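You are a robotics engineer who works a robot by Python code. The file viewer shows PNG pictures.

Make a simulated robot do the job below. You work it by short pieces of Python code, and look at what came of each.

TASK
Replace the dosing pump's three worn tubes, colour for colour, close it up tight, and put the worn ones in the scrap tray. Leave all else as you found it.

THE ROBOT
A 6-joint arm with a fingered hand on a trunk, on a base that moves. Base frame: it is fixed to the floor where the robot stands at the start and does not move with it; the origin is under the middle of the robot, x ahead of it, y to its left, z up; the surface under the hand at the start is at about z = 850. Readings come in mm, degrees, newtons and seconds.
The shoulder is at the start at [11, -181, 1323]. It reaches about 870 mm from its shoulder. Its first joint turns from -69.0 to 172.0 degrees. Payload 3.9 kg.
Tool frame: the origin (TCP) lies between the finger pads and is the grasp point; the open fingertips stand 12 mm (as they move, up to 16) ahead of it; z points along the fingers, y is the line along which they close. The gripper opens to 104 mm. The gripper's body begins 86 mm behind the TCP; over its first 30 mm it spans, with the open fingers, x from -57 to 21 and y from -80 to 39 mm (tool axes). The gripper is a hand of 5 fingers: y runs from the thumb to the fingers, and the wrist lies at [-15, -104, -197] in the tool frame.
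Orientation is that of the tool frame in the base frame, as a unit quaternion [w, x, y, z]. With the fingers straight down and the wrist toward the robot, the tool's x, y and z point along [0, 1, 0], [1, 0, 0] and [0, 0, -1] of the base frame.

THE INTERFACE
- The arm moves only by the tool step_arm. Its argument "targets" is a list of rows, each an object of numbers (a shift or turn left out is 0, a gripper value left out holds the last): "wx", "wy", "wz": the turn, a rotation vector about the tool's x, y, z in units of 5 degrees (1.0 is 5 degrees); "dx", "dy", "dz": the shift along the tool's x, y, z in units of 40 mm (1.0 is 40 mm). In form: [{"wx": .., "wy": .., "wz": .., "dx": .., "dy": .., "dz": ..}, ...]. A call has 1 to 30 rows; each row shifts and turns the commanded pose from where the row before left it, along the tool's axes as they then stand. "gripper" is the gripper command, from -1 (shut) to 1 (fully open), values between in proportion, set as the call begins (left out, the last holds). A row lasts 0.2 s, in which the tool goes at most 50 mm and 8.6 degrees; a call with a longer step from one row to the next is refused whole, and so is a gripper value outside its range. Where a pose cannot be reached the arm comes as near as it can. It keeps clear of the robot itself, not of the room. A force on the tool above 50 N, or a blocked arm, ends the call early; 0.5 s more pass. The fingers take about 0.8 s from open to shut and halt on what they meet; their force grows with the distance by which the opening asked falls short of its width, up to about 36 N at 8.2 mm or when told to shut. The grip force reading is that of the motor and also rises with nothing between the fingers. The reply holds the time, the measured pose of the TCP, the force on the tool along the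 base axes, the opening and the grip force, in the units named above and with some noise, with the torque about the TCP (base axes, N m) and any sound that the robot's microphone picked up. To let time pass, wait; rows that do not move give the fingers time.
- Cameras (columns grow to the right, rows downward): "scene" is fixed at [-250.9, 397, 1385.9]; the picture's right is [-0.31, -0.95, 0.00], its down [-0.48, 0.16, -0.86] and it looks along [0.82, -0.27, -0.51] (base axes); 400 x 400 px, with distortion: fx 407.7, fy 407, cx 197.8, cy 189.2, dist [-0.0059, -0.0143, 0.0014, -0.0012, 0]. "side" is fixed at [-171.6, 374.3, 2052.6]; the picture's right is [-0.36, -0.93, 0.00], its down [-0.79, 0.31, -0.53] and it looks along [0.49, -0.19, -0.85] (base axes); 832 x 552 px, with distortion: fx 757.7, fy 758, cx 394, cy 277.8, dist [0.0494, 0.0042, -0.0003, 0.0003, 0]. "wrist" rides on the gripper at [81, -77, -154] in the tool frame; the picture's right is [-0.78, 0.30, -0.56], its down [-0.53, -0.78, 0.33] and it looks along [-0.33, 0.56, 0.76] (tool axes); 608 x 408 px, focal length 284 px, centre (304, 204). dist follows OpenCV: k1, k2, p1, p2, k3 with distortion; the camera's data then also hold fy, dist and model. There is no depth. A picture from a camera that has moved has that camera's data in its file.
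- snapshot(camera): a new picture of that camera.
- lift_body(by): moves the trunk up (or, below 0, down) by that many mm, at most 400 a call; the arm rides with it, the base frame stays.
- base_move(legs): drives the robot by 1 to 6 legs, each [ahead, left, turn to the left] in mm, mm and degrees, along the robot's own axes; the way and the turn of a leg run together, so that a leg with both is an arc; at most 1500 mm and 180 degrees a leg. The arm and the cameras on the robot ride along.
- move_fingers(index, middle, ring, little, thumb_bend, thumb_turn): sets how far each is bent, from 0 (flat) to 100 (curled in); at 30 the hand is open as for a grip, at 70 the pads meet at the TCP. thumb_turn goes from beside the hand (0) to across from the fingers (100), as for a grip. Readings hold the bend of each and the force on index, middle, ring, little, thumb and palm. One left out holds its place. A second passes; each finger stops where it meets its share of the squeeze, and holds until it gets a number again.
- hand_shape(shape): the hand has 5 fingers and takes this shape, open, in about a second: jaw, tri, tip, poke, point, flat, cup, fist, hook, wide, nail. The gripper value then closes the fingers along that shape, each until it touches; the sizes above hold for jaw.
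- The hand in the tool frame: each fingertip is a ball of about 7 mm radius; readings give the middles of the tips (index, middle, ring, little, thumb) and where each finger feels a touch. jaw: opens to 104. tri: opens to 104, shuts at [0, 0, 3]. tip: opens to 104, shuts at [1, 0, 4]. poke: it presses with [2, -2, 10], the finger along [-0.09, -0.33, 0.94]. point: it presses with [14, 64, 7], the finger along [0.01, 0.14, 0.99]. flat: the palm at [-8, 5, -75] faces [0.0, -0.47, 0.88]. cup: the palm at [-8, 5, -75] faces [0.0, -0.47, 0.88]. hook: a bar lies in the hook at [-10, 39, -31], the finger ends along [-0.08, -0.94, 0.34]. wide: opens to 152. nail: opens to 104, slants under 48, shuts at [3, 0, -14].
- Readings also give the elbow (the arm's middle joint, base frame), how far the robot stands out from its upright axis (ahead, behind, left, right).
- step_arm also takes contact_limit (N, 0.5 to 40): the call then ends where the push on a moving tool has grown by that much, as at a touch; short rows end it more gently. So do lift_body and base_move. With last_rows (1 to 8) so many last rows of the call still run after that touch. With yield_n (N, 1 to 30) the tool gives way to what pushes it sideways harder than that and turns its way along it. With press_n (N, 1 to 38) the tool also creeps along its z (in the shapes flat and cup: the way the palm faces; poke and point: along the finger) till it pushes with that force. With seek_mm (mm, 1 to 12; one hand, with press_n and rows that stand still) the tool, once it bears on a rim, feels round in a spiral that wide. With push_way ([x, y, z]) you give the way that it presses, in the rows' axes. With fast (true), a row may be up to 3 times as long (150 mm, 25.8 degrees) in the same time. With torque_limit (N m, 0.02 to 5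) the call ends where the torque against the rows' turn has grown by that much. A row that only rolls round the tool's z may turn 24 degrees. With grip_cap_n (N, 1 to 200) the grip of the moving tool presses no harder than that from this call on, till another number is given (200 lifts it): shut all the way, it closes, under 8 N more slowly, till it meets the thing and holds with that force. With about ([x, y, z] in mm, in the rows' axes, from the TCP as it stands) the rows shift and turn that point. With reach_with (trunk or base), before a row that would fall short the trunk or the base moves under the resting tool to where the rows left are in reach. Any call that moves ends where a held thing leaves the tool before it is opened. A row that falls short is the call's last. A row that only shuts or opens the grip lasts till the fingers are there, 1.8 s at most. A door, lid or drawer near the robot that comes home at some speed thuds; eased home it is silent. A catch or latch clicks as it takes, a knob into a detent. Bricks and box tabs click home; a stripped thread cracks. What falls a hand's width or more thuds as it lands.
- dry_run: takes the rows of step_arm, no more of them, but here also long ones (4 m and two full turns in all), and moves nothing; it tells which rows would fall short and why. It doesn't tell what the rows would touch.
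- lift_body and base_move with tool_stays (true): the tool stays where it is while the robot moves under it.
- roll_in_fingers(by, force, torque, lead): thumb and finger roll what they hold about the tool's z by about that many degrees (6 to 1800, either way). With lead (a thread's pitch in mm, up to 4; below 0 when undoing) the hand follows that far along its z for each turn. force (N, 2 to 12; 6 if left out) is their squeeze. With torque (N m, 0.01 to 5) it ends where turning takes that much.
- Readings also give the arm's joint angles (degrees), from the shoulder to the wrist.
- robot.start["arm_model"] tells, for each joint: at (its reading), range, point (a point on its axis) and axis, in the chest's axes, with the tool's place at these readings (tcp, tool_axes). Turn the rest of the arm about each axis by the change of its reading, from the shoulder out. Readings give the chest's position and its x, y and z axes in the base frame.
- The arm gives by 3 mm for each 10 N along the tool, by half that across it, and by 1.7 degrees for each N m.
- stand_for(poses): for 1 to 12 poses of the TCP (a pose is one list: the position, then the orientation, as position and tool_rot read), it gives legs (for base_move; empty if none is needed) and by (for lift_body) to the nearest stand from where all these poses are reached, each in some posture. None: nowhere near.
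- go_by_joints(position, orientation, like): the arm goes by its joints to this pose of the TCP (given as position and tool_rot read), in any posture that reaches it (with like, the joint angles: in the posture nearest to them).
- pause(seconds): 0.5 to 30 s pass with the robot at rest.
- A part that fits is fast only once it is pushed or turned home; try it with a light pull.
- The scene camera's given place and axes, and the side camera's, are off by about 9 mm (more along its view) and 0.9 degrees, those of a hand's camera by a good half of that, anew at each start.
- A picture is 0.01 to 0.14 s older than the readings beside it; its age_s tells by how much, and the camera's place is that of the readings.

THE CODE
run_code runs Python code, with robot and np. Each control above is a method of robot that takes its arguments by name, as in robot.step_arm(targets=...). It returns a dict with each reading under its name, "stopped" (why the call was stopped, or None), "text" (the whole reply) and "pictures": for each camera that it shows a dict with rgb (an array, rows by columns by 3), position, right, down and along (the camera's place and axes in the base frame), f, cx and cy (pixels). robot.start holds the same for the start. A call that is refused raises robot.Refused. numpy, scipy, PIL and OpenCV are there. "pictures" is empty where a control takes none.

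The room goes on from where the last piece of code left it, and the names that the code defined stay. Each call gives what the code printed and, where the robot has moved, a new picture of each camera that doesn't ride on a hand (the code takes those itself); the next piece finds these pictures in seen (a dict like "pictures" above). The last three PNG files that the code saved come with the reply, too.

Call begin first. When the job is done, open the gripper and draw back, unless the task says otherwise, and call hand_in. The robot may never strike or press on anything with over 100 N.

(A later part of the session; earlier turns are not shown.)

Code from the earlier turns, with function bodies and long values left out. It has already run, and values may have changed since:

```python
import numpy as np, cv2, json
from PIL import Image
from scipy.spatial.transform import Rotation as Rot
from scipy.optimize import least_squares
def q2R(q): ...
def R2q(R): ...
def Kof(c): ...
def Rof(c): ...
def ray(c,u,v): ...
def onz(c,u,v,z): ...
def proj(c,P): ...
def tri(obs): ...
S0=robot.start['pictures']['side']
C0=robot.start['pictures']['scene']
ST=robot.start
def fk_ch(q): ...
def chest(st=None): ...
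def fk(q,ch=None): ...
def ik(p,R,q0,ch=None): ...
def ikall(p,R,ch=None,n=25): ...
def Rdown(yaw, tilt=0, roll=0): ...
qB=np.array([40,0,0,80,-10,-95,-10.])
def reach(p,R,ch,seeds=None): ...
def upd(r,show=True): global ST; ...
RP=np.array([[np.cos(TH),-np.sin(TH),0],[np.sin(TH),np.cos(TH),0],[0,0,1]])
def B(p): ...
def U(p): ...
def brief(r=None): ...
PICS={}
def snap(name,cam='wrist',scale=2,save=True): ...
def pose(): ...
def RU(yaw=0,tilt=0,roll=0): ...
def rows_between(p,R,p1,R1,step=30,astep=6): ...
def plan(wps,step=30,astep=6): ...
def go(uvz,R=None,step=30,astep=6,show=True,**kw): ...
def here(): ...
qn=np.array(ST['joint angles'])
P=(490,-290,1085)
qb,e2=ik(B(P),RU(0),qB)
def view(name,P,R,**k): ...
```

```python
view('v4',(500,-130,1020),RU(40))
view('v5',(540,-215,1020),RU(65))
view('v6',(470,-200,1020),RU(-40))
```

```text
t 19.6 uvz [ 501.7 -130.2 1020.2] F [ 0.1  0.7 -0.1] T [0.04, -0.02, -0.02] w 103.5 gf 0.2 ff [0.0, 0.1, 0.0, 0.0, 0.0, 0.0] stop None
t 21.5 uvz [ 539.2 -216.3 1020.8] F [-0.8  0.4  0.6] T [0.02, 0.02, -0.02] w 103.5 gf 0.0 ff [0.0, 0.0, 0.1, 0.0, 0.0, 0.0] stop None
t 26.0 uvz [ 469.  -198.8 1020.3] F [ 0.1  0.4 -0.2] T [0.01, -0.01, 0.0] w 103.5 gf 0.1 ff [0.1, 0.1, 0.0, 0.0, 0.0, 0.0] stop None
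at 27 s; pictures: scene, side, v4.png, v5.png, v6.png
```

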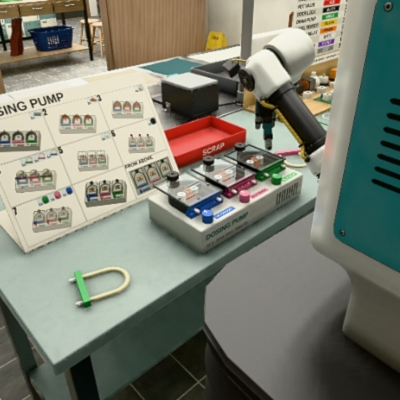

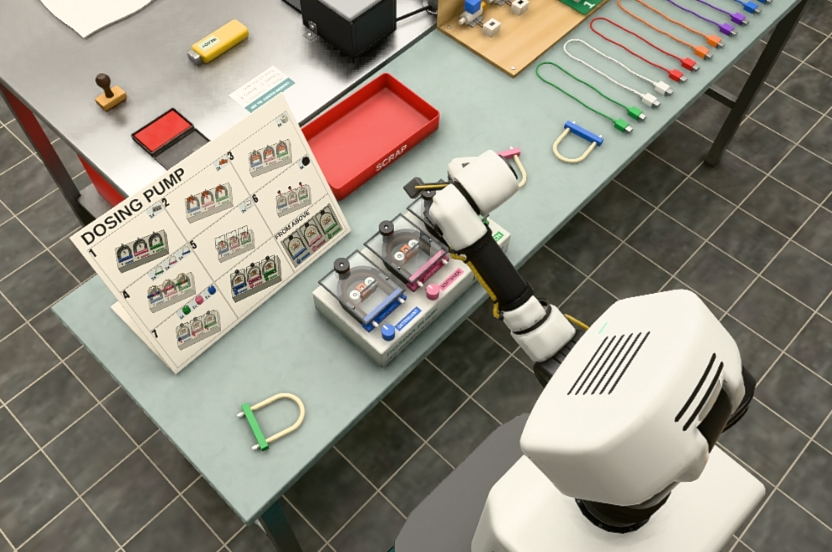

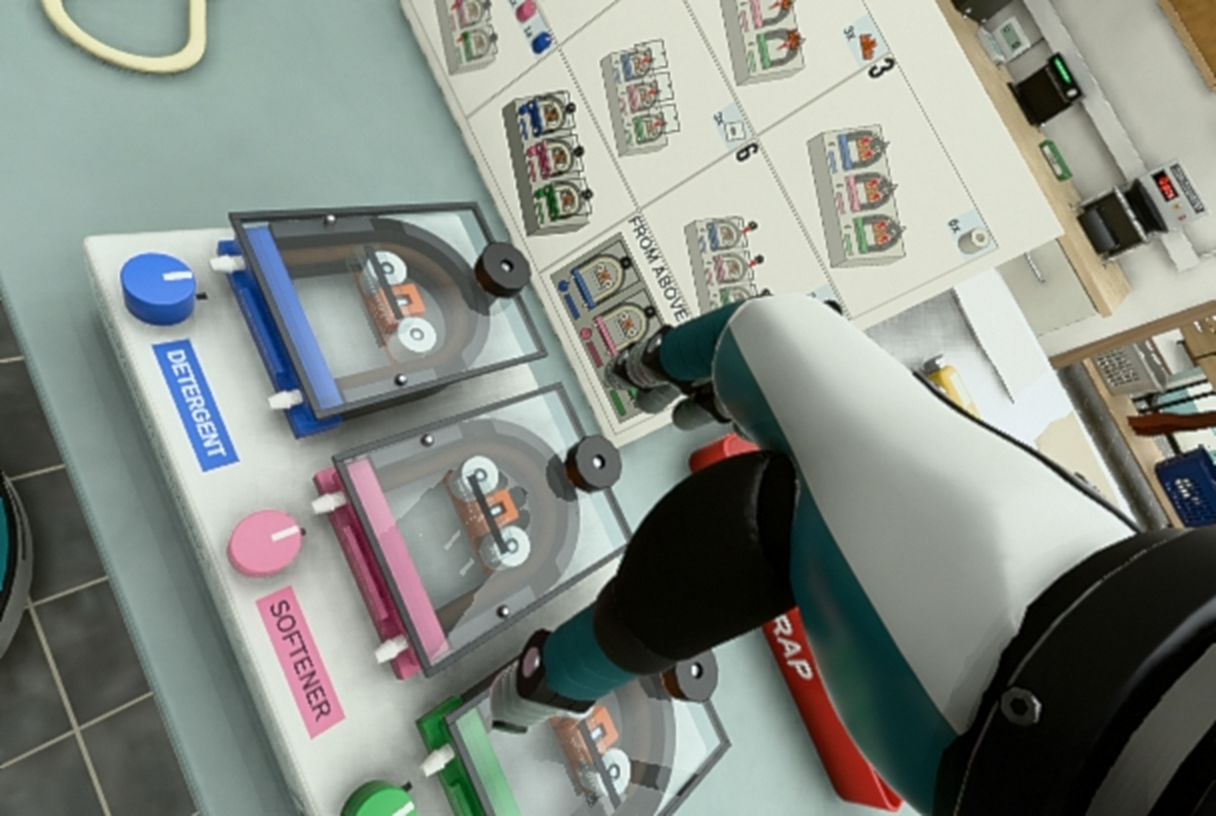

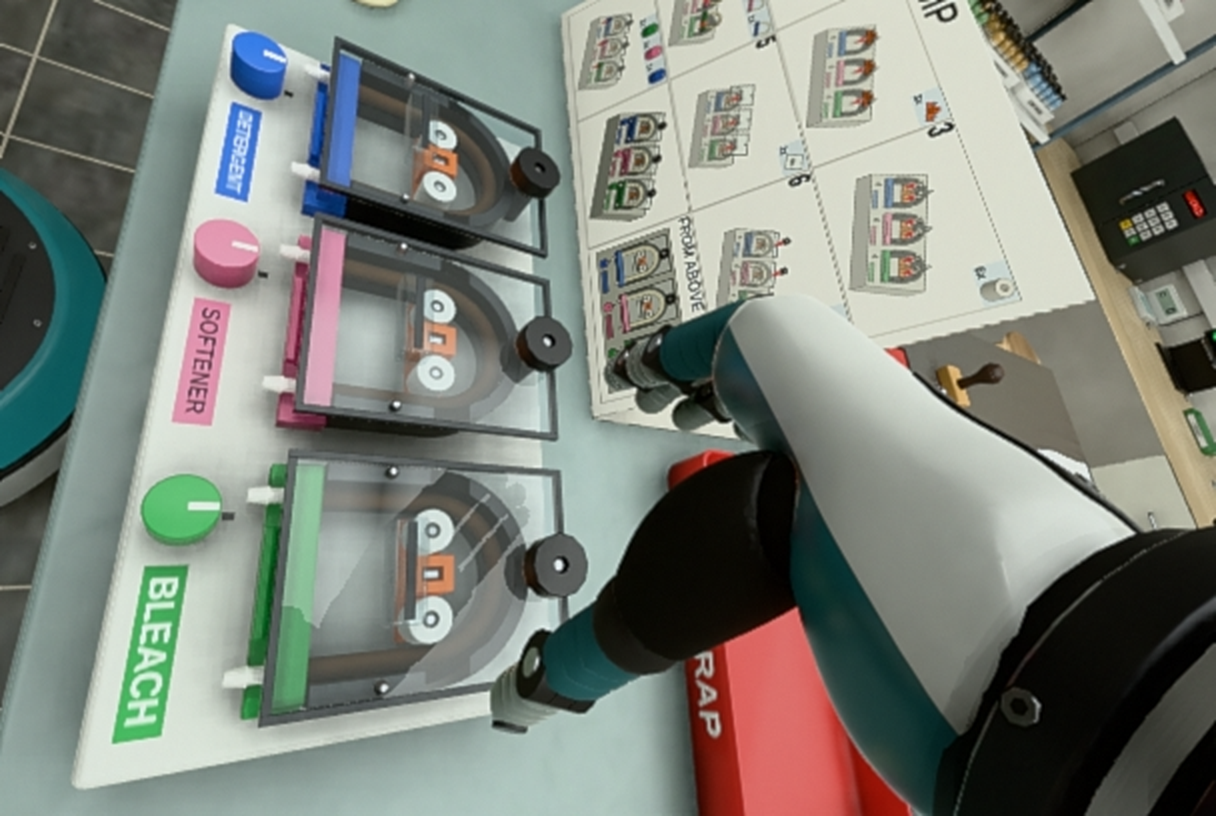

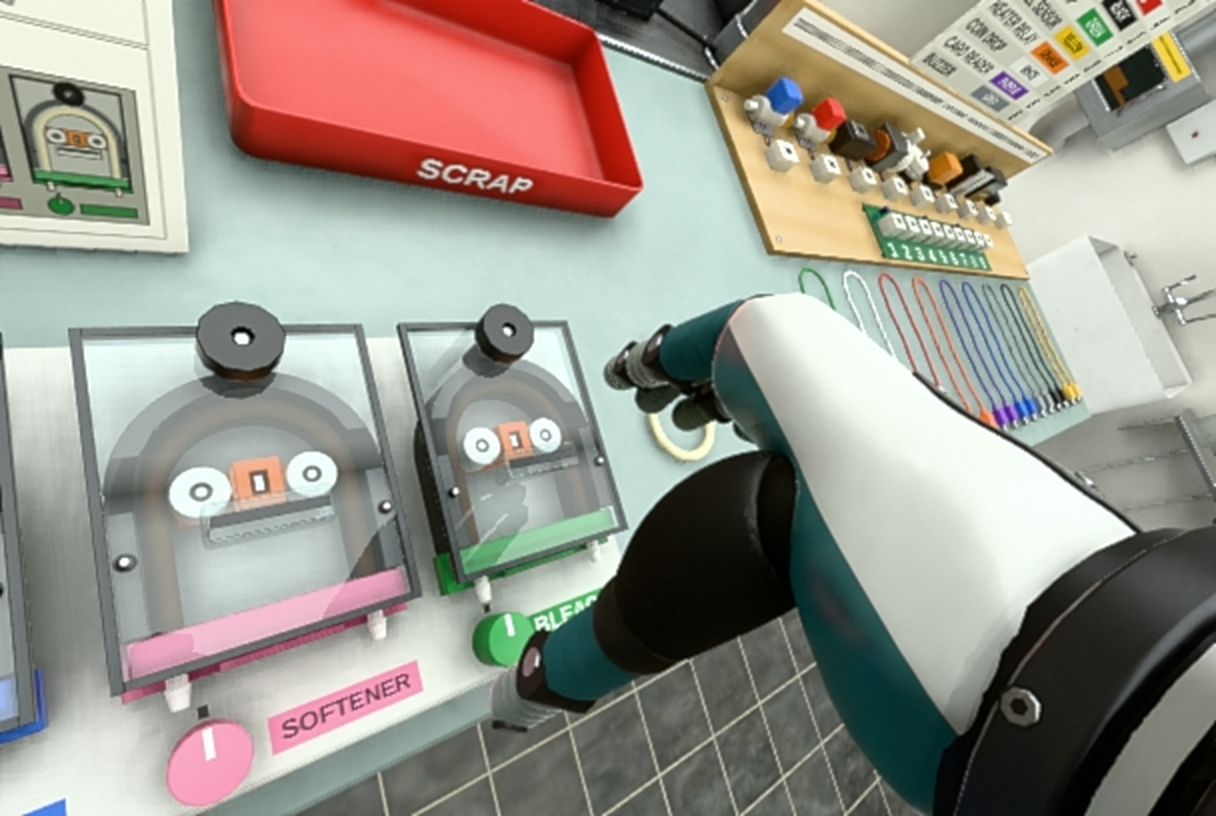

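```python
view('v7',(440,-180,1020),RU(-70))
view('v8',(450,-200,1000),RU(0,25))
view('v9',(470,-150,1010),RU(10,0,-25))
```

```text
t 28.1 uvz [ 441.  -179.6 1019.2] F [ 0.5  0.1 -0.4] T [-0.04, -0.01, 0.0] w 103.5 gf 0.0 ff [0.1, 0.0, 0.0, 0.0, 0.1, 0.0] stop None
t 31.7 uvz [ 448.1 -200.3 1000. ] F [-0.1  0.   1.3] T [0.02, -0.01, -0.02] w 103.5 gf 0.1 ff [0.1, 0.0, 0.0, 0.0, 0.0, 0.0] stop None
t 34.0 uvz [ 471.4 -151.1 1010.6] F [0.1 0.3 0. ] T [0.0, 0.0, 0.01] w 103.5 gf 0.1 ff [0.0, 0.1, 0.0, 0.0, 0.0, 0.1] stop None
at 34 s; pictures: scene, side, v7.png, v8.png, v9.png
```

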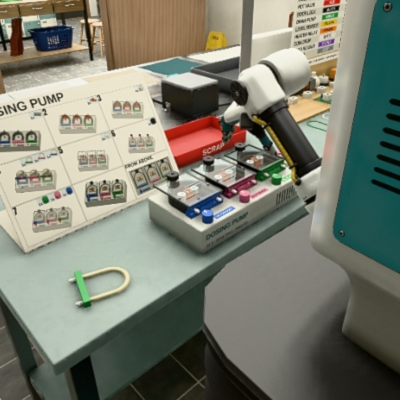

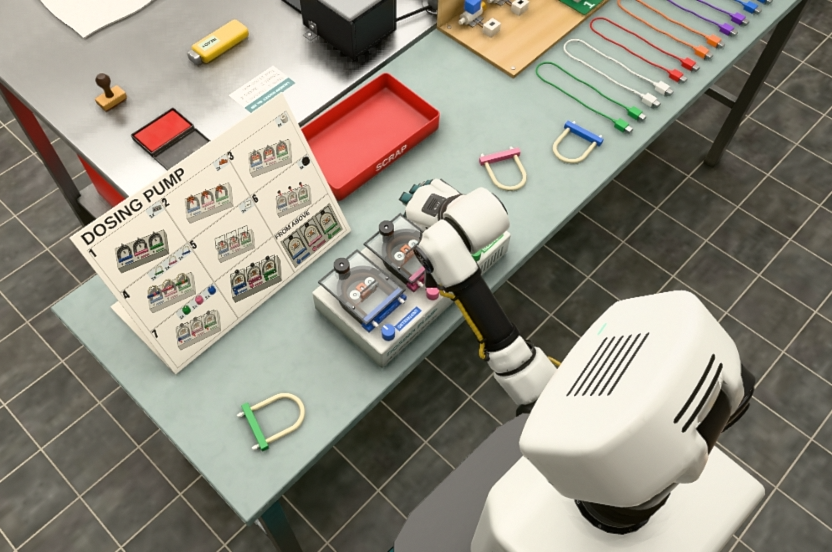

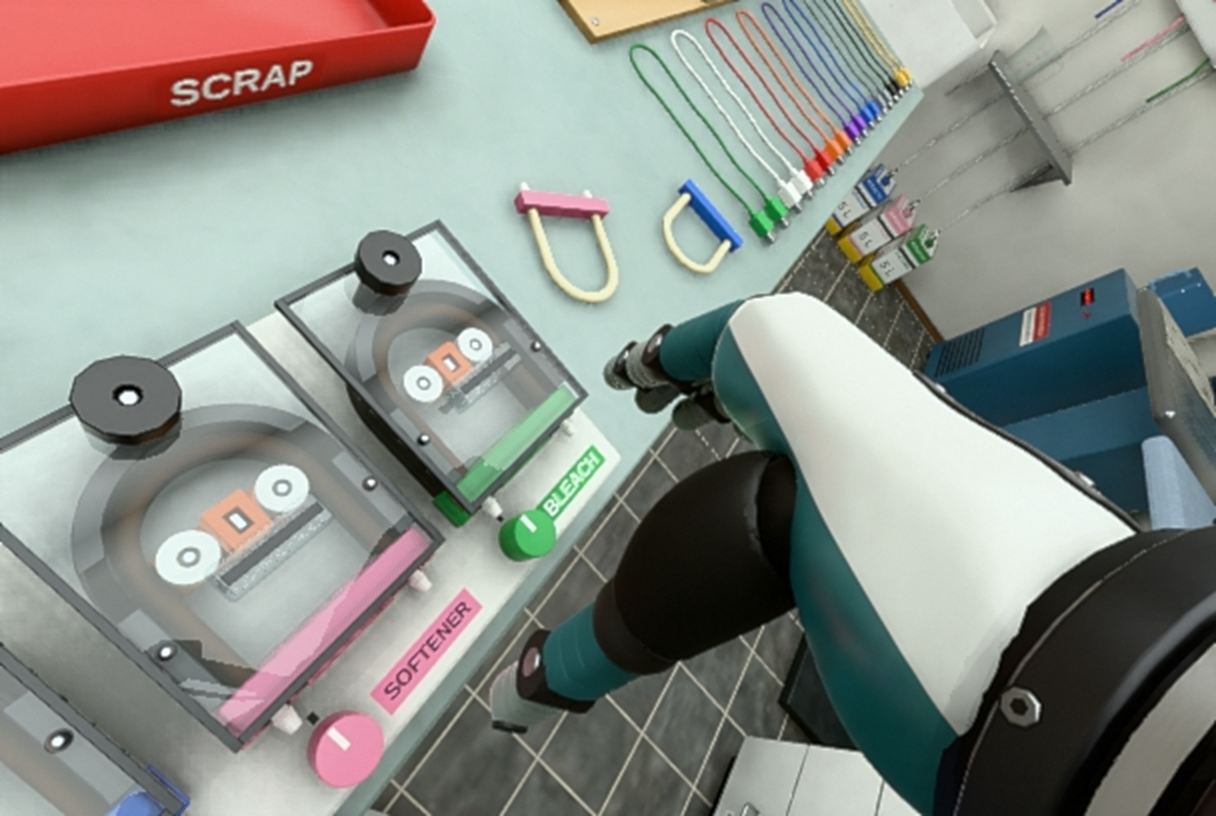

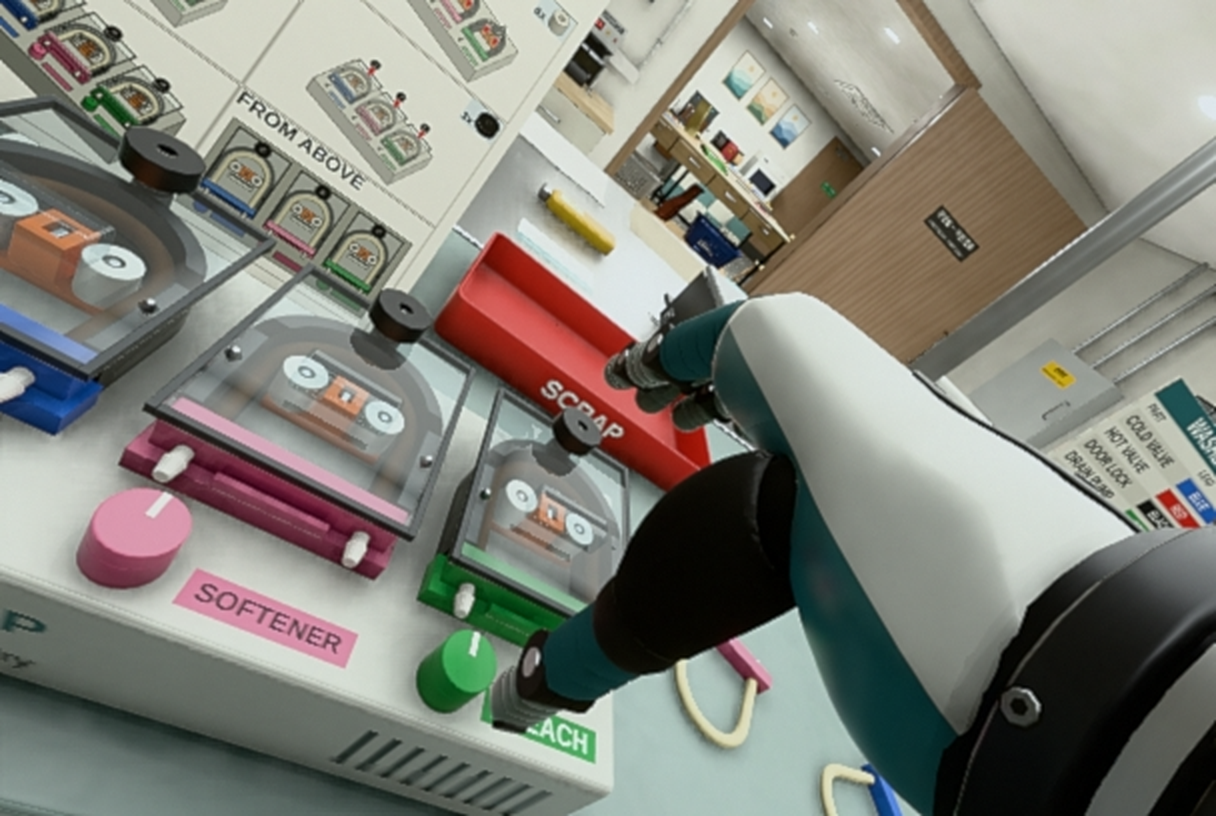

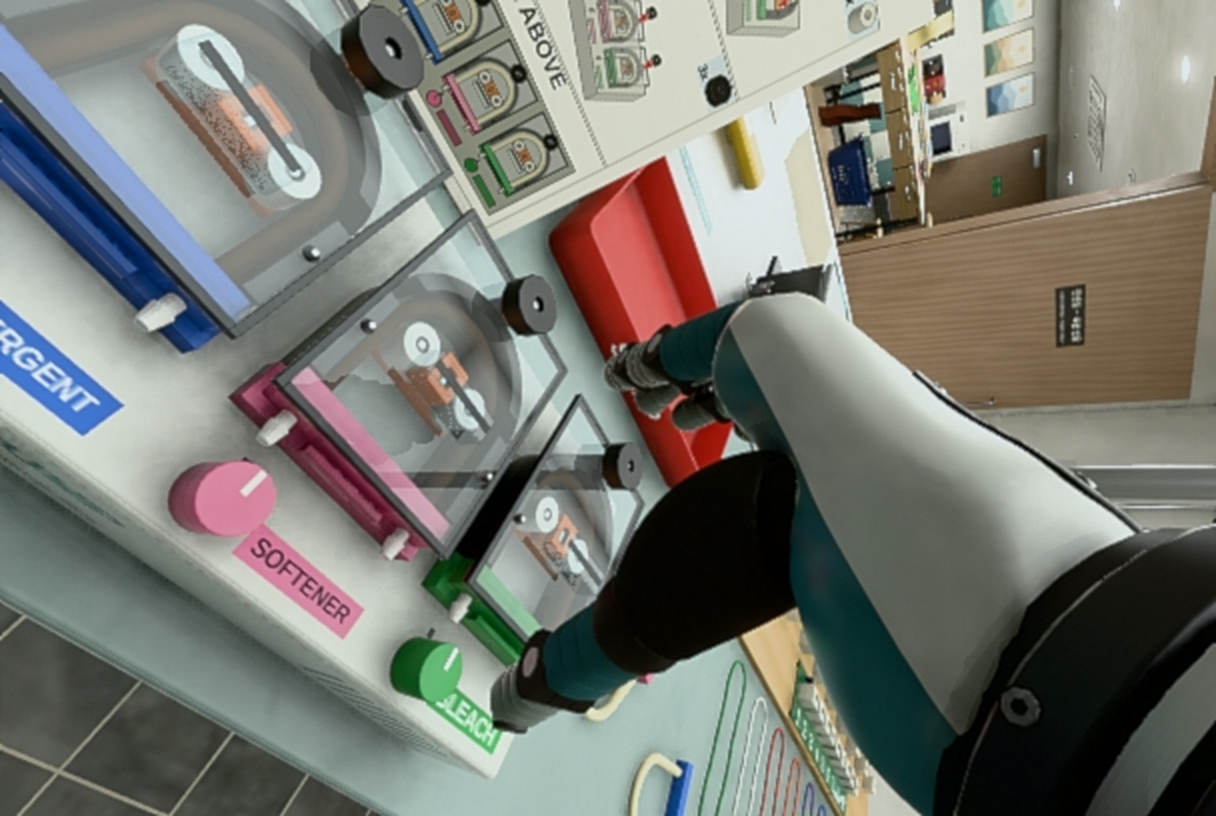

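```python
OBS={
'v1':dict(np=(268,210),ng=(509,367),rlp=(125,298),rrp=(229,355),rlg=(408,452),rrg=(481,491),prp=(258,423),plg=(335,462),prg=(515,552),FLp=(160,138),FRp=(383,284),NRp=(208,525),FLg=(418,305),FRg=(582,410),NLg=(257,547),NRg=(494,648)),
'v2':dict(nb=(234,201),np=(486,364),ng=(665,481),rlb=(82,291),rrb=(193,351),rlp=(381,451),rrp=(457,492),rlg=(591,564),prb=(222,420),plp=(303,461),prp=(492,555),plg=(547,583),FLb=(122,124),FRb=(357,279),NRb=(165,527),FLp=(394,300),FRp=(563,409),NLp=(220,549),NRp=(469,652),FLg=(588,427),NRg=(675,741)),
'v3':dict(nb=(475,366),np=(662,484),rlb=(366,456),rrb=(445,496),rlp=(582,568),rlg=(744,652),rrg=(788,675),plb=(285,466),prb=(479,560),plp=(538,589),plg=(720,677),FLb=(380,301),FRb=(554,412),NLb=(196,558),NRb=(454,661),FLp=(580,429),NRg=(827,810)),
'v4':dict(nb=(507,266),np=(598,462),ng=(696,670),rlb=(386,268),rrb=(417,334),rlp=(478,475),rrp=(511,546),rrg=(613,772),plb=(330,219),prb=(401,380),plp=(428,440),prp=(503,612),FLb=(475,202),FRb=(547,355),NLb=(229,213),NRb=(316,419),FLp=(560,383),NLp=(332,456),NRp=(427,677),FRg=(731,742),NLg=(443,716)),
'v5':dict(nb=(540,169),np=(548,341),ng=(561,565),rlb=(440,135),rrb=(438,187),rlp=(437,307),rrp=(436,373),rlg=(433,530),rrg=(431,619),plb=(410,77),plp=(403,246),prp=(396,406),plg=(392,472),prg=(382,688),NLb=(335,37),FLb=(541,130),FRb=(547,256),FLp=(550,279),FRp=(557,439),NLp=(315,213),NRp=(296,413),NLg=(289,450),FLg=(561,470),NRg=(259,726)),
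'v6':dict(np=(242,337),ng=(508,330),rlp=(201,491),rrp=(312,473),rlg=(482,445),rrg=(545,435),plp=(124,563),prp=(386,507),plg=(454,492),prg=(600,461),FLp=(69,328),FRp=(361,324),NLp=(112,696),NRp=(421,597),FLg=(398,323),FRg=(567,320),NLg=(458,583),NRg=(627,528)),
'v7':dict(np=(128,396),ng=(390,259),rlp=(188,557),rrp=(283,488),rlg=(423,383),rrg=(475,345),plp=(166,652),prp=(371,483),plg=(423,440),prg=(537,346),prb=(59,741),FRp=(237,320),NLp=(238,752),NRp=(445,541),FLg=(274,303),FRg=(439,220),NLg=(470,514),NRg=(589,395)),
'v8':dict(nb=(168,150),np=(405,309),ng=(582,426),rrb=(114,264),rlp=(305,373),rrp=(384,417),rlg=(521,496),rrg=(578,529),prb=(148,306),plp=(233,353),prp=(426,462),plg=(485,493)),
'v9':dict(nb=(393,48),np=(538,303),ng=(630,465),rlp=(422,344),rlg=(547,515),prb=(311,254),plp=(368,325),prp=(487,479)),
}
for v in OBS:
    c=PICS[v];print(v,c['R'].T@(c['position']-c['tcp']),np.round(c['R'].T@c['along'],4).tolist())
def adj(c,x):
    d=dict(c);Rc=Rof(c);d['position']=np.array(c['position'])+Rc.T@x[:3]
    Rn=Rot.from_rotvec(x[3:6]).as_matrix()@Rc;d['right'],d['down'],d['along']=Rn
    if len(x)>6: d['f']=c['f']*(1+x[6])
    return d
def pj(c,P):
    X=(np.atleast_2d(P)-c['position'])@Rof(c).T;return X[:,:2]/X[:,2:]*c['f']+[c['cx'],c['cy']]
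def bundle(OBS,usef=False):
    names=sorted({k for o in OBS.values() for k in o});names=[n for n in names if sum(n in o for o in OBS.values())>1];vs=list(OBS)
    P0=np.array([tri([(PICS[v],OBS[v][n][0]/2,OBS[v][n][1]/2) for v in vs if n in OBS[v]])[0] for n in names])
    def f(x):
        cam=x[:7].copy();
        if not usef: cam[6]=0
        P=x[7:7+P0.size].reshape(-1,3);E=x[7+P0.size:].reshape(-1,6);res=[]
        for i,v in enumerate(vs):
            c=adj(adj(PICS[v],cam),E[i]);ks=[k for k in OBS[v] if k in names]
            res.append(((pj(c,P[[names.index(k) for k in ks]])-np.array([OBS[v][k] for k in ks])/2)/0.4).ravel())
        res+=[(E[:,:3]/0.3).ravel(),(E[:,3:]/0.0015).ravel(),cam[:3]/5,cam[3:6]/0.01,x[6:7]/0.01]
        return np.concatenate(res)
    s=least_squares(f,np.r_[np.zeros(7),P0.ravel(),np.zeros(6*len(vs))],loss='soft_l1',x_scale='jac')
    cov=np.linalg.inv(s.jac.T@s.jac);sd=np.sqrt(np.diag(cov))
    print('rms',np.sqrt(np.mean(s.fun**2)),'cam',s.x[:3],np.round(np.degrees(s.x[3:6]),2).tolist(),s.x[6],'sd',np.round(sd[:3],2).tolist(),np.round(np.degrees(sd[3:6]),2).tolist())
    return s.x[:7],dict(zip(names,s.x[7:7+P0.size].reshape(-1,3))),s.x[7+P0.size:].reshape(-1,6)
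cam,PP,E=bundle(OBS,True)
cam,PP,E=bundle(OBS)
CAM=cam[:6]
for k in sorted(PP,key=lambda k:k[-1]+k): print(k,U(PP[k]))
print(np.round(E[:,:3],2).tolist(),np.round(np.degrees(E[:,3:]),2).tolist())
```

```text
v1 [  82.   -77.2 -154.1] [-0.3348, 0.5573, 0.7598]
v2 [  83.3  -76.  -154.3] [-0.333, 0.5542, 0.763]
v3 [  83.1  -76.7 -154. ] [-0.3332, 0.5549, 0.7623]
v4 [  82.2  -77.5 -153.9] [-0.3342, 0.5573, 0.7601]
v5 [  80.4  -75.8 -153.9] [-0.3362, 0.5562, 0.7601]
v6 [  81.7  -76.7 -154.3] [-0.333, 0.5561, 0.7615]
v7 [  81.2  -78.2 -154.8] [-0.332, 0.5562, 0.7618]
v8 [  80.5  -76.8 -154.4] [-0.3344, 0.5546, 0.7621]
v9 [  81.   -76.3 -153.8] [-0.3341, 0.5559, 0.7611]
rms 0.8168250822565212 cam [ 4.7  0.9 -3.6] [-0.27, -0.63, 0.59] -0.004868917291408371 sd [0.87, 0.73, 1.27] [0.14, 0.14, 0.15]
rms 0.821393852355636 cam [ 4.4  0.7 -4.4] [-0.25, -0.68, 0.61] -1.008741487529509e-21 sd [0.85, 0.74, 1.16] [0.14, 0.14, 0.15]
FLb [568.8  43.5 941.4]
FRb [571.8 -50.3 940.8]
NLb [449.4  39.7 940.4]
NRb [452.8 -54.5 941.2]
nb [559.5  -3.9 956. ]
plb [487.6  34.6 942.3]
prb [490.6 -46.7 941.5]
rlb [508.6  12.7 933.5]
rrb [510.2 -23.6 933. ]
FLg [ 576.8 -177.2  940.9]
FRg [ 579.3 -270.2  943.2]
NLg [ 457.5 -181.4  939.5]
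NRg [ 460.6 -275.4  942. ]
ng [ 567.6 -224.7  955.1]
plg [ 495.4 -186.6  942.1]
prg [ 498.1 -267.7  943.3]
rlg [ 516.6 -208.6  933.6]
rrg [ 517.9 -244.6  933.7]
FLp [572.7 -66.9 941.2]
FRp [ 576.  -160.8  941. ]
NLp [453.3 -71.2 941. ]
NRp [ 457.  -165.2  940.5]
np [ 563.4 -114.1  955.5]
plp [491.6 -76.1 942. ]
prp [ 494.4 -157.5  941.9]
rlp [512.8 -97.8 933.2]
rrp [ 513.9 -134.1  933.8]
[[-0.19, 0.08, 0.17], [0.87, 0.27, -0.02], [-0.07, -0.19, -0.01], [0.09, 0.32, -0.24], [0.09, -0.02, -0.04], [-0.16, -0.02, -0.03], [0.07, 0.15, 0.16], [0.03, -0.5, 0.03], [-0.2, -0.21, -0.05]] [[0.02, 0.03, 0.01], [0.02, -0.29, -0.02], [-0.02, -0.02, -0.03], [0.1, -0.01, 0.16], [-0.02, 0.01, 0.02], [-0.0, 0.05, 0.02], [0.04, -0.06, -0.02], [-0.07, 0.01, -0.04], [-0.06, 0.09, -0.01]]
at 34 s; pictures: none, as the robot has not moved
```

```python
d=(PP['nb']-PP['ng'])+(PP['plb']-PP['plg'])+(PP['prb']-PP['prg'])+(PP['rlb']-PP['rlg'])
TH=np.arctan2(d[1],d[0])-np.pi/2;print(np.degrees(TH))
RP=np.array([[np.cos(TH),-np.sin(TH),0],[np.sin(TH),np.cos(TH),0],[0,0,1]])
for k in sorted(PP,key=lambda k:k[-1]+k): print(k,U(PP[k]),end='; ')
print()
def C(n): return adj(PICS[n],CAM)
def T(**o):
    P,e=tri([(C(v),p[0]/2,p[1]/2) for v,p in o.items()]);return U(P),e
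def Z(v,x,y,z): return U(onz(C(v),x/2,y/2,z))
print('fin p L',T(v1=(84,300),v2=(373,470),v4=(473,476),v6=(208,521),v7=(222,581)))
print('fin p R',T(v1=(203,361),v2=(462,514),v4=(503,548),v6=(328,498),v7=(318,505)))
print('fin g L',T(v1=(409,472),v5=(411,521)),'R',T(v1=(489,515),v5=(410,619)))
print('fin b L',T(v2=(36,294),v3=(361,476),v9=(205,44)),'R',T(v2=(163,356),v3=(447,520),v9=(298,176)))
print('nut edges',Z('v6',197,337,956),Z('v6',285,340,956),Z('v6',238,302,956))
print('pump corner NL',T(v3=(58,692),v4=(84,239),v5=(228,22)),'NR',T(v1=(445,775),v5=(74,787),v7=(622,459)))
print('knob p',T(v2=(219,668),v4=(264,540),v6=(210,762),v7=(346,750),v8=(141,524)))
for t in [(0.3,-58.6,2.1),(6.7,58.3,3.5)]:
    c=PICS['v3'];P=c['tcp']+c['R']@np.array(t);print(pj(c,P)*2,pj(C('v3'),P)*2)
L=np.array([robot.pause(seconds=0.5)['position'] for i in range(6)]);print(L.std(0).round(2).tolist())
L=np.array([robot.snapshot(camera='wrist')['pictures']['wrist']['position'] for i in range(5)]);print(L.tolist())
def crop(n,x0,y0,x1,y1,s=4,name=None):
    im=Image.fromarray(PICS[n]['rgb']).crop((x0//2,y0//2,x1//2,y1//2));im.resize((im.width*s,im.height*s),Image.BICUBIC).save((name or n+'c')+'.png')
crop('v8',60,260,660,680,4)
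crop('v4',200,180,680,700,4)
```

```text
24.533997210489442
FLb [570.   23.3 941.4]; FRb [569.7 -70.6 940.8]; NLb [450.5  23.8 940.4]; NRb [450.5 -70.6 941.2]; nb [559.  -23.8 956. ]; plb [488.5  17.3 942.3]; prb [488.7 -64.  941.5]; rlb [508.7  -5.4 933.5]; rrb [509.  -41.6 933. ]; FLg [ 570.2 -197.6  940.9]; FRg [ 569.3 -290.6  943.2]; NLg [ 450.7 -197.6  939.5]; NRg [ 450.6 -291.6  942. ]; ng [ 559.3 -244.7  955.1]; plg [ 488.5 -204.1  942.1]; prg [ 488.3 -285.2  943.3]; rlg [ 508.9 -226.8  933.6]; rrg [ 508.9 -262.8  933.7]; FLp [569.9 -87.2 941.2]; FRp [ 570.  -181.2  941. ]; NLp [450.4 -87.3 941. ]; NRp [ 450.9 -181.3  940.5]; np [ 559.  -134.   955.5]; plp [488.6 -93.5 942. ]; prp [ 488.5 -175.   941.9]; rlp [ 509.  -116.   933.2]; rrp [ 508.8 -152.3  933.8]; 
fin p L (array([ 494.7, -115.3,  952.9]), [0.1, 2.6, 1.6, 0.9, 0.6])
fin p R (array([ 494.3, -151. ,  954.6]), [0.5, 1.2, 2.0, 1.2, 0.9])
fin g L (array([ 491.7, -227.5,  960. ]), [0.2, 0.2]) R (array([ 492. , -262.7,  960. ]), [0.3, 0.3])
fin b L (array([491.7,  -6.5, 958.6]), [0.7, 0.7, 1.1]) R (array([491.8, -41.7, 958.2]), [1.6, 0.7, 2.2])
nut edges [ 558.9 -121.1  956. ] [ 556.8 -148.   956. ] [ 572.5 -135.1  956. ]
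pump corner NL (array([404.9,  35. , 912. ]), [0.1, 0.4, 0.3]) NR (array([ 405.1, -303.3,  912.7]), [0.7, 0.3, 0.4])
knob p (array([ 420.3, -107. ,  927.9]), [1.7, 0.9, 1.2, 0.5, 1.1])
[[546.3 705.5]] [[522.3 697.4]]
[[638.6 377.6]] [[620.4 378.9]]
[0.0, 0.05, 0.0]
[[353.9, 116.4, 1117.2], [353.9, 116.4, 1117.2], [353.9, 116.4, 1117.2], [353.9, 116.4, 1117.2], [353.9, 116.4, 1117.2]]
at 38 s; pictures: scene, side, v8c.png, v4c.png
```

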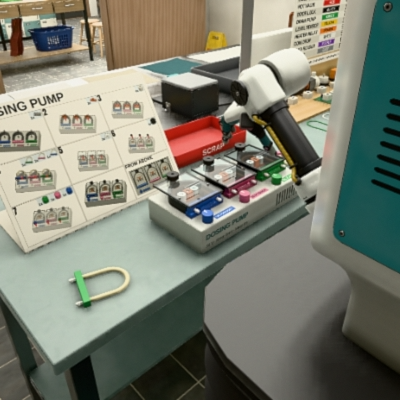

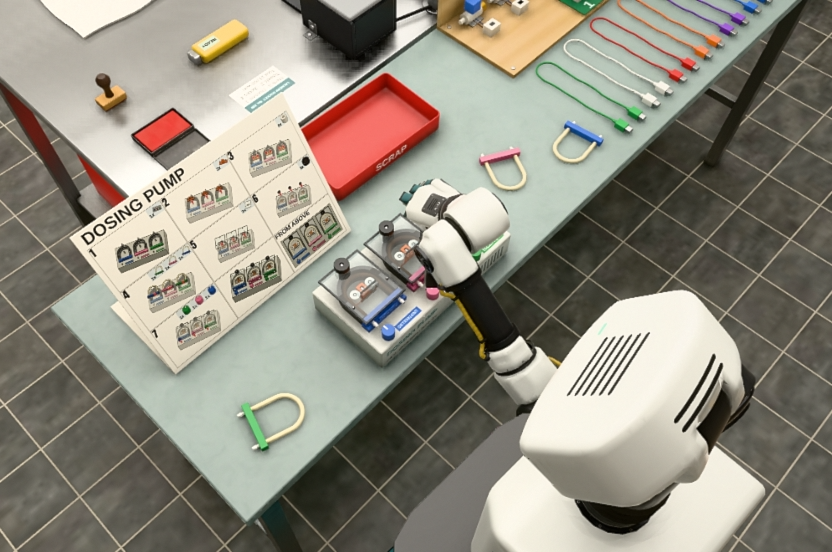

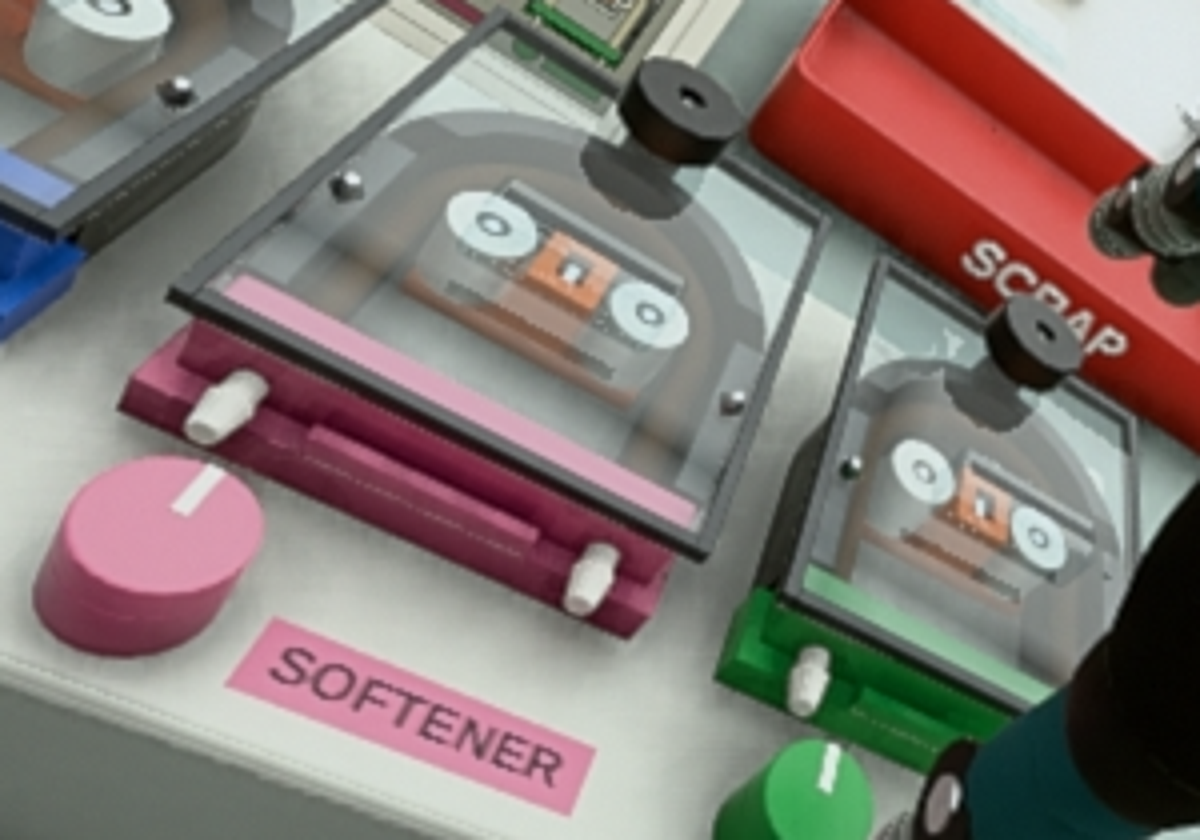

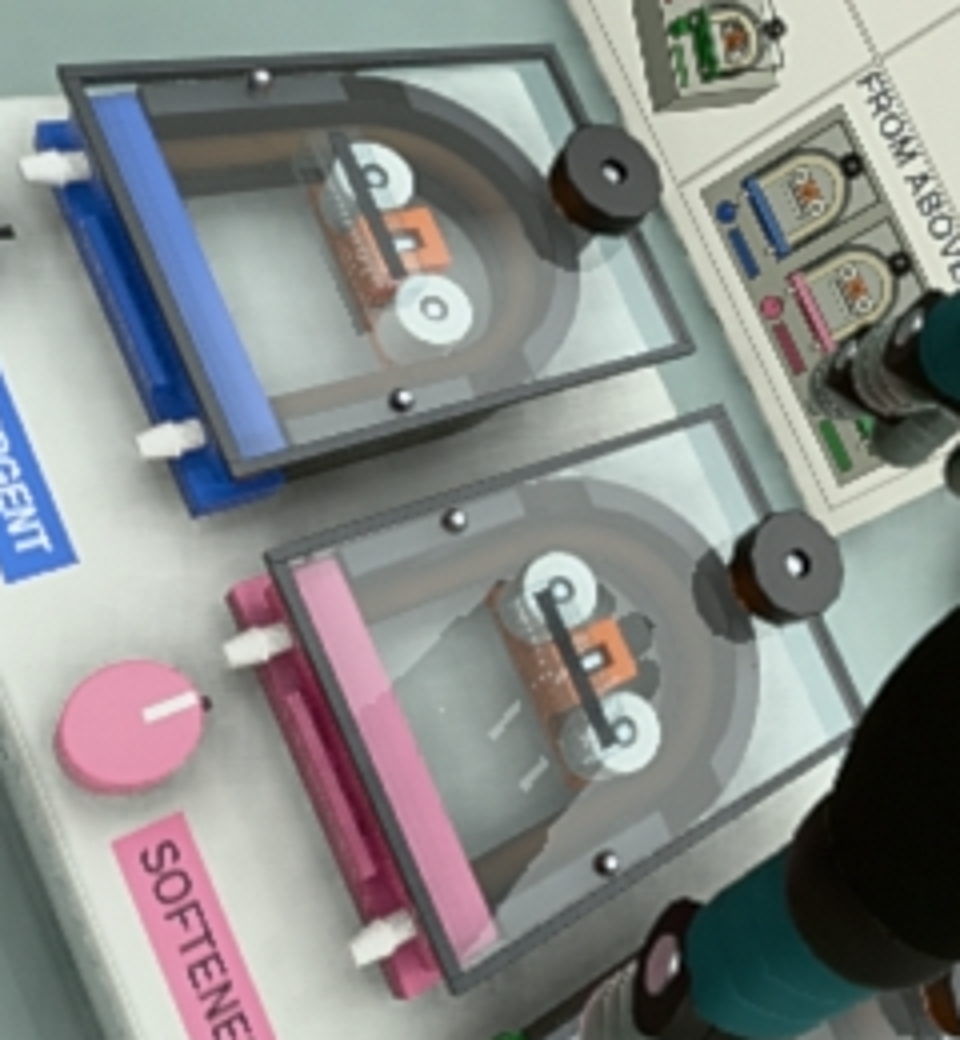

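```python
VC=dict(b=-23.6,p=-134.1,g=-244.6)
go((520,-244.6,1030),RU(0))
def grip(g,n=4,show=True,**kw):
    r=upd(robot.step_arm(targets=[dict(gripper=float(g))]+[{}]*(n-1),**kw),False)
    if show: brief(); print('  tips',ST['fingertips'],ST['bend'])
    return r
for sh in ['tri','tip']:
    upd(robot.hand_shape(shape=sh),False);print(sh,ST['gripper_width'],ST['fingertips'])
    for g in [0,-0.3,-0.5,-0.75,-0.92]:
        try: grip(g,show=False)
        except Exception as e: print(e);break
        print(g,ST['gripper_width'],ST['fingertips'])
        if g==-0.5: snap(sh)
```

```text
t 39.1 uvz [ 522.4 -244.6 1028.8] F [ 0.3  0.1 -0.2] T [0.02, 0.0, -0.04] w 103.5 gf 0.0 ff [0.0, 0.1, 0.0, 0.0, 0.0, 0.1] stop None
tri 102.2 [[9.3, 57.9, 3.3], [-8.8, 59.2, 3.7], [-25.0, -6.8, -52.6], [-35.9, -9.0, -56.9], [0.3, -58.6, 2.1]]
a row must be an object with the names that the interface gives
tip 96.0 [[0.8, 58.7, 2.3], [-8.4, -2.8, -42.2], [-24.8, -6.8, -55.1], [-37.3, -8.2, -61.0], [0.3, -58.6, 2.1]]
a row must be an object with the names that the interface gives
at 41 s; pictures: scene, side
```

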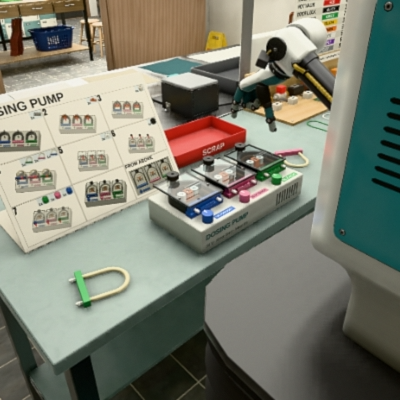

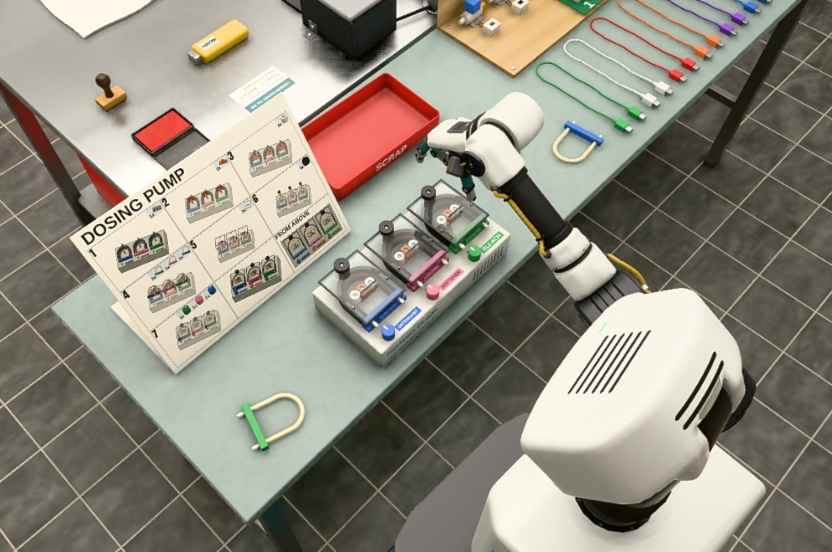

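```python
Z0=dict(dx=0.,dy=0.,dz=0.,wx=0.,wy=0.,wz=0.)
def grip(g,n=3,show=True,**kw):
    r=upd(robot.step_arm(targets=[dict(Z0) for i in range(n)],gripper=float(g),**kw),False)
    if show: brief(); print('  tips',ST['fingertips'],ST['bend'])
    return r
for sh in ['tri','tip']:
    upd(robot.hand_shape(shape=sh),False);print(sh,ST['gripper_width'],ST['fingertips'])
    for g in [0,-0.3,-0.5,-0.75,-0.92]:
        grip(g,show=False)
        print(g,ST['gripper_width'],ST['fingertips'],here())
        if g==-0.5: snap(sh)
```

```text
tri 100.2 [[8.0, 55.7, 3.9], [-8.2, 52.6, 3.9], [-24.8, -6.8, -55.1], [-37.3, -8.2, -61.0], [0.6, -59.9, 2.2]]
0 51.9 [[8.2, 32.9, 4.0], [-8.7, 33.3, 4.4], [-24.8, -6.8, -55.1], [-36.5, -8.2, -62.7], [0.3, -34.0, 3.6]] [ 522.4 -245.  1028.7]
-0.3 35.8 [[8.9, 25.3, 3.4], [-9.2, 25.7, 3.8], [-24.8, -6.8, -55.1], [-37.1, -8.0, -62.8], [-0.6, -26.2, 2.7]] [ 522.4 -245.  1028.7]
-0.5 24.7 [[8.2, 20.1, 4.6], [-9.1, 20.3, 3.9], [-24.8, -6.8, -55.1], [-36.4, -8.1, -61.2], [0.4, -19.9, 2.7]] [ 522.4 -245.  1028.7]
-0.75 11.5 [[8.1, 14.4, 3.3], [-8.6, 12.8, 4.2], [-24.8, -6.8, -55.1], [-36.7, -7.8, -61.9], [-0.3, -14.1, 3.5]] [ 522.4 -245.  1028.7]
-0.92 3.7 [[8.7, 9.0, 4.2], [-8.8, 8.3, 3.8], [-24.8, -6.8, -55.1], [-36.7, -7.8, -61.9], [0.4, -10.6, 2.3]] [ 522.4 -245.  1028.7]
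tip 96.8 [[1.3, 57.3, 2.9], [-9.1, -5.5, -45.0], [-24.8, -6.8, -55.1], [-36.7, -7.8, -61.9], [1.2, -58.2, 1.7]]
0 50.2 [[0.4, 33.2, 4.9], [-8.9, -4.0, -47.0], [-24.8, -6.8, -55.1], [-36.2, -8.2, -60.9], [-0.3, -34.2, 2.6]] [ 522.4 -245.  1028.7]
-0.3 34.9 [[0.2, 25.0, 3.9], [-8.9, -4.0, -47.0], [-24.8, -6.8, -55.1], [-37.3, -8.3, -60.5], [0.4, -25.8, 1.8]] [ 522.4 -245.  1028.7]
-0.5 24.6 [[-0.4, 20.2, 4.1], [-8.9, -4.0, -47.0], [-24.8, -6.8, -55.1], [-35.9, -8.3, -62.1], [-0.3, -19.8, 3.0]] [ 522.4 -245.  1028.7]
-0.75 12.2 [[0.7, 13.0, 4.3], [-8.9, -4.0, -47.0], [-25.0, -6.9, -55.7], [-36.8, -8.1, -62.3], [-0.2, -14.2, 3.9]] [ 522.4 -245.  1028.7]
-0.92 4.4 [[0.9, 8.9, 3.7], [-8.9, -4.0, -47.0], [-24.6, -6.8, -54.8], [-36.0, -8.4, -62.1], [0.0, -9.7, 2.2]] [ 522.4 -245.  1028.7]
at 60 s; pictures: scene, side, tri.png, tip.png
```

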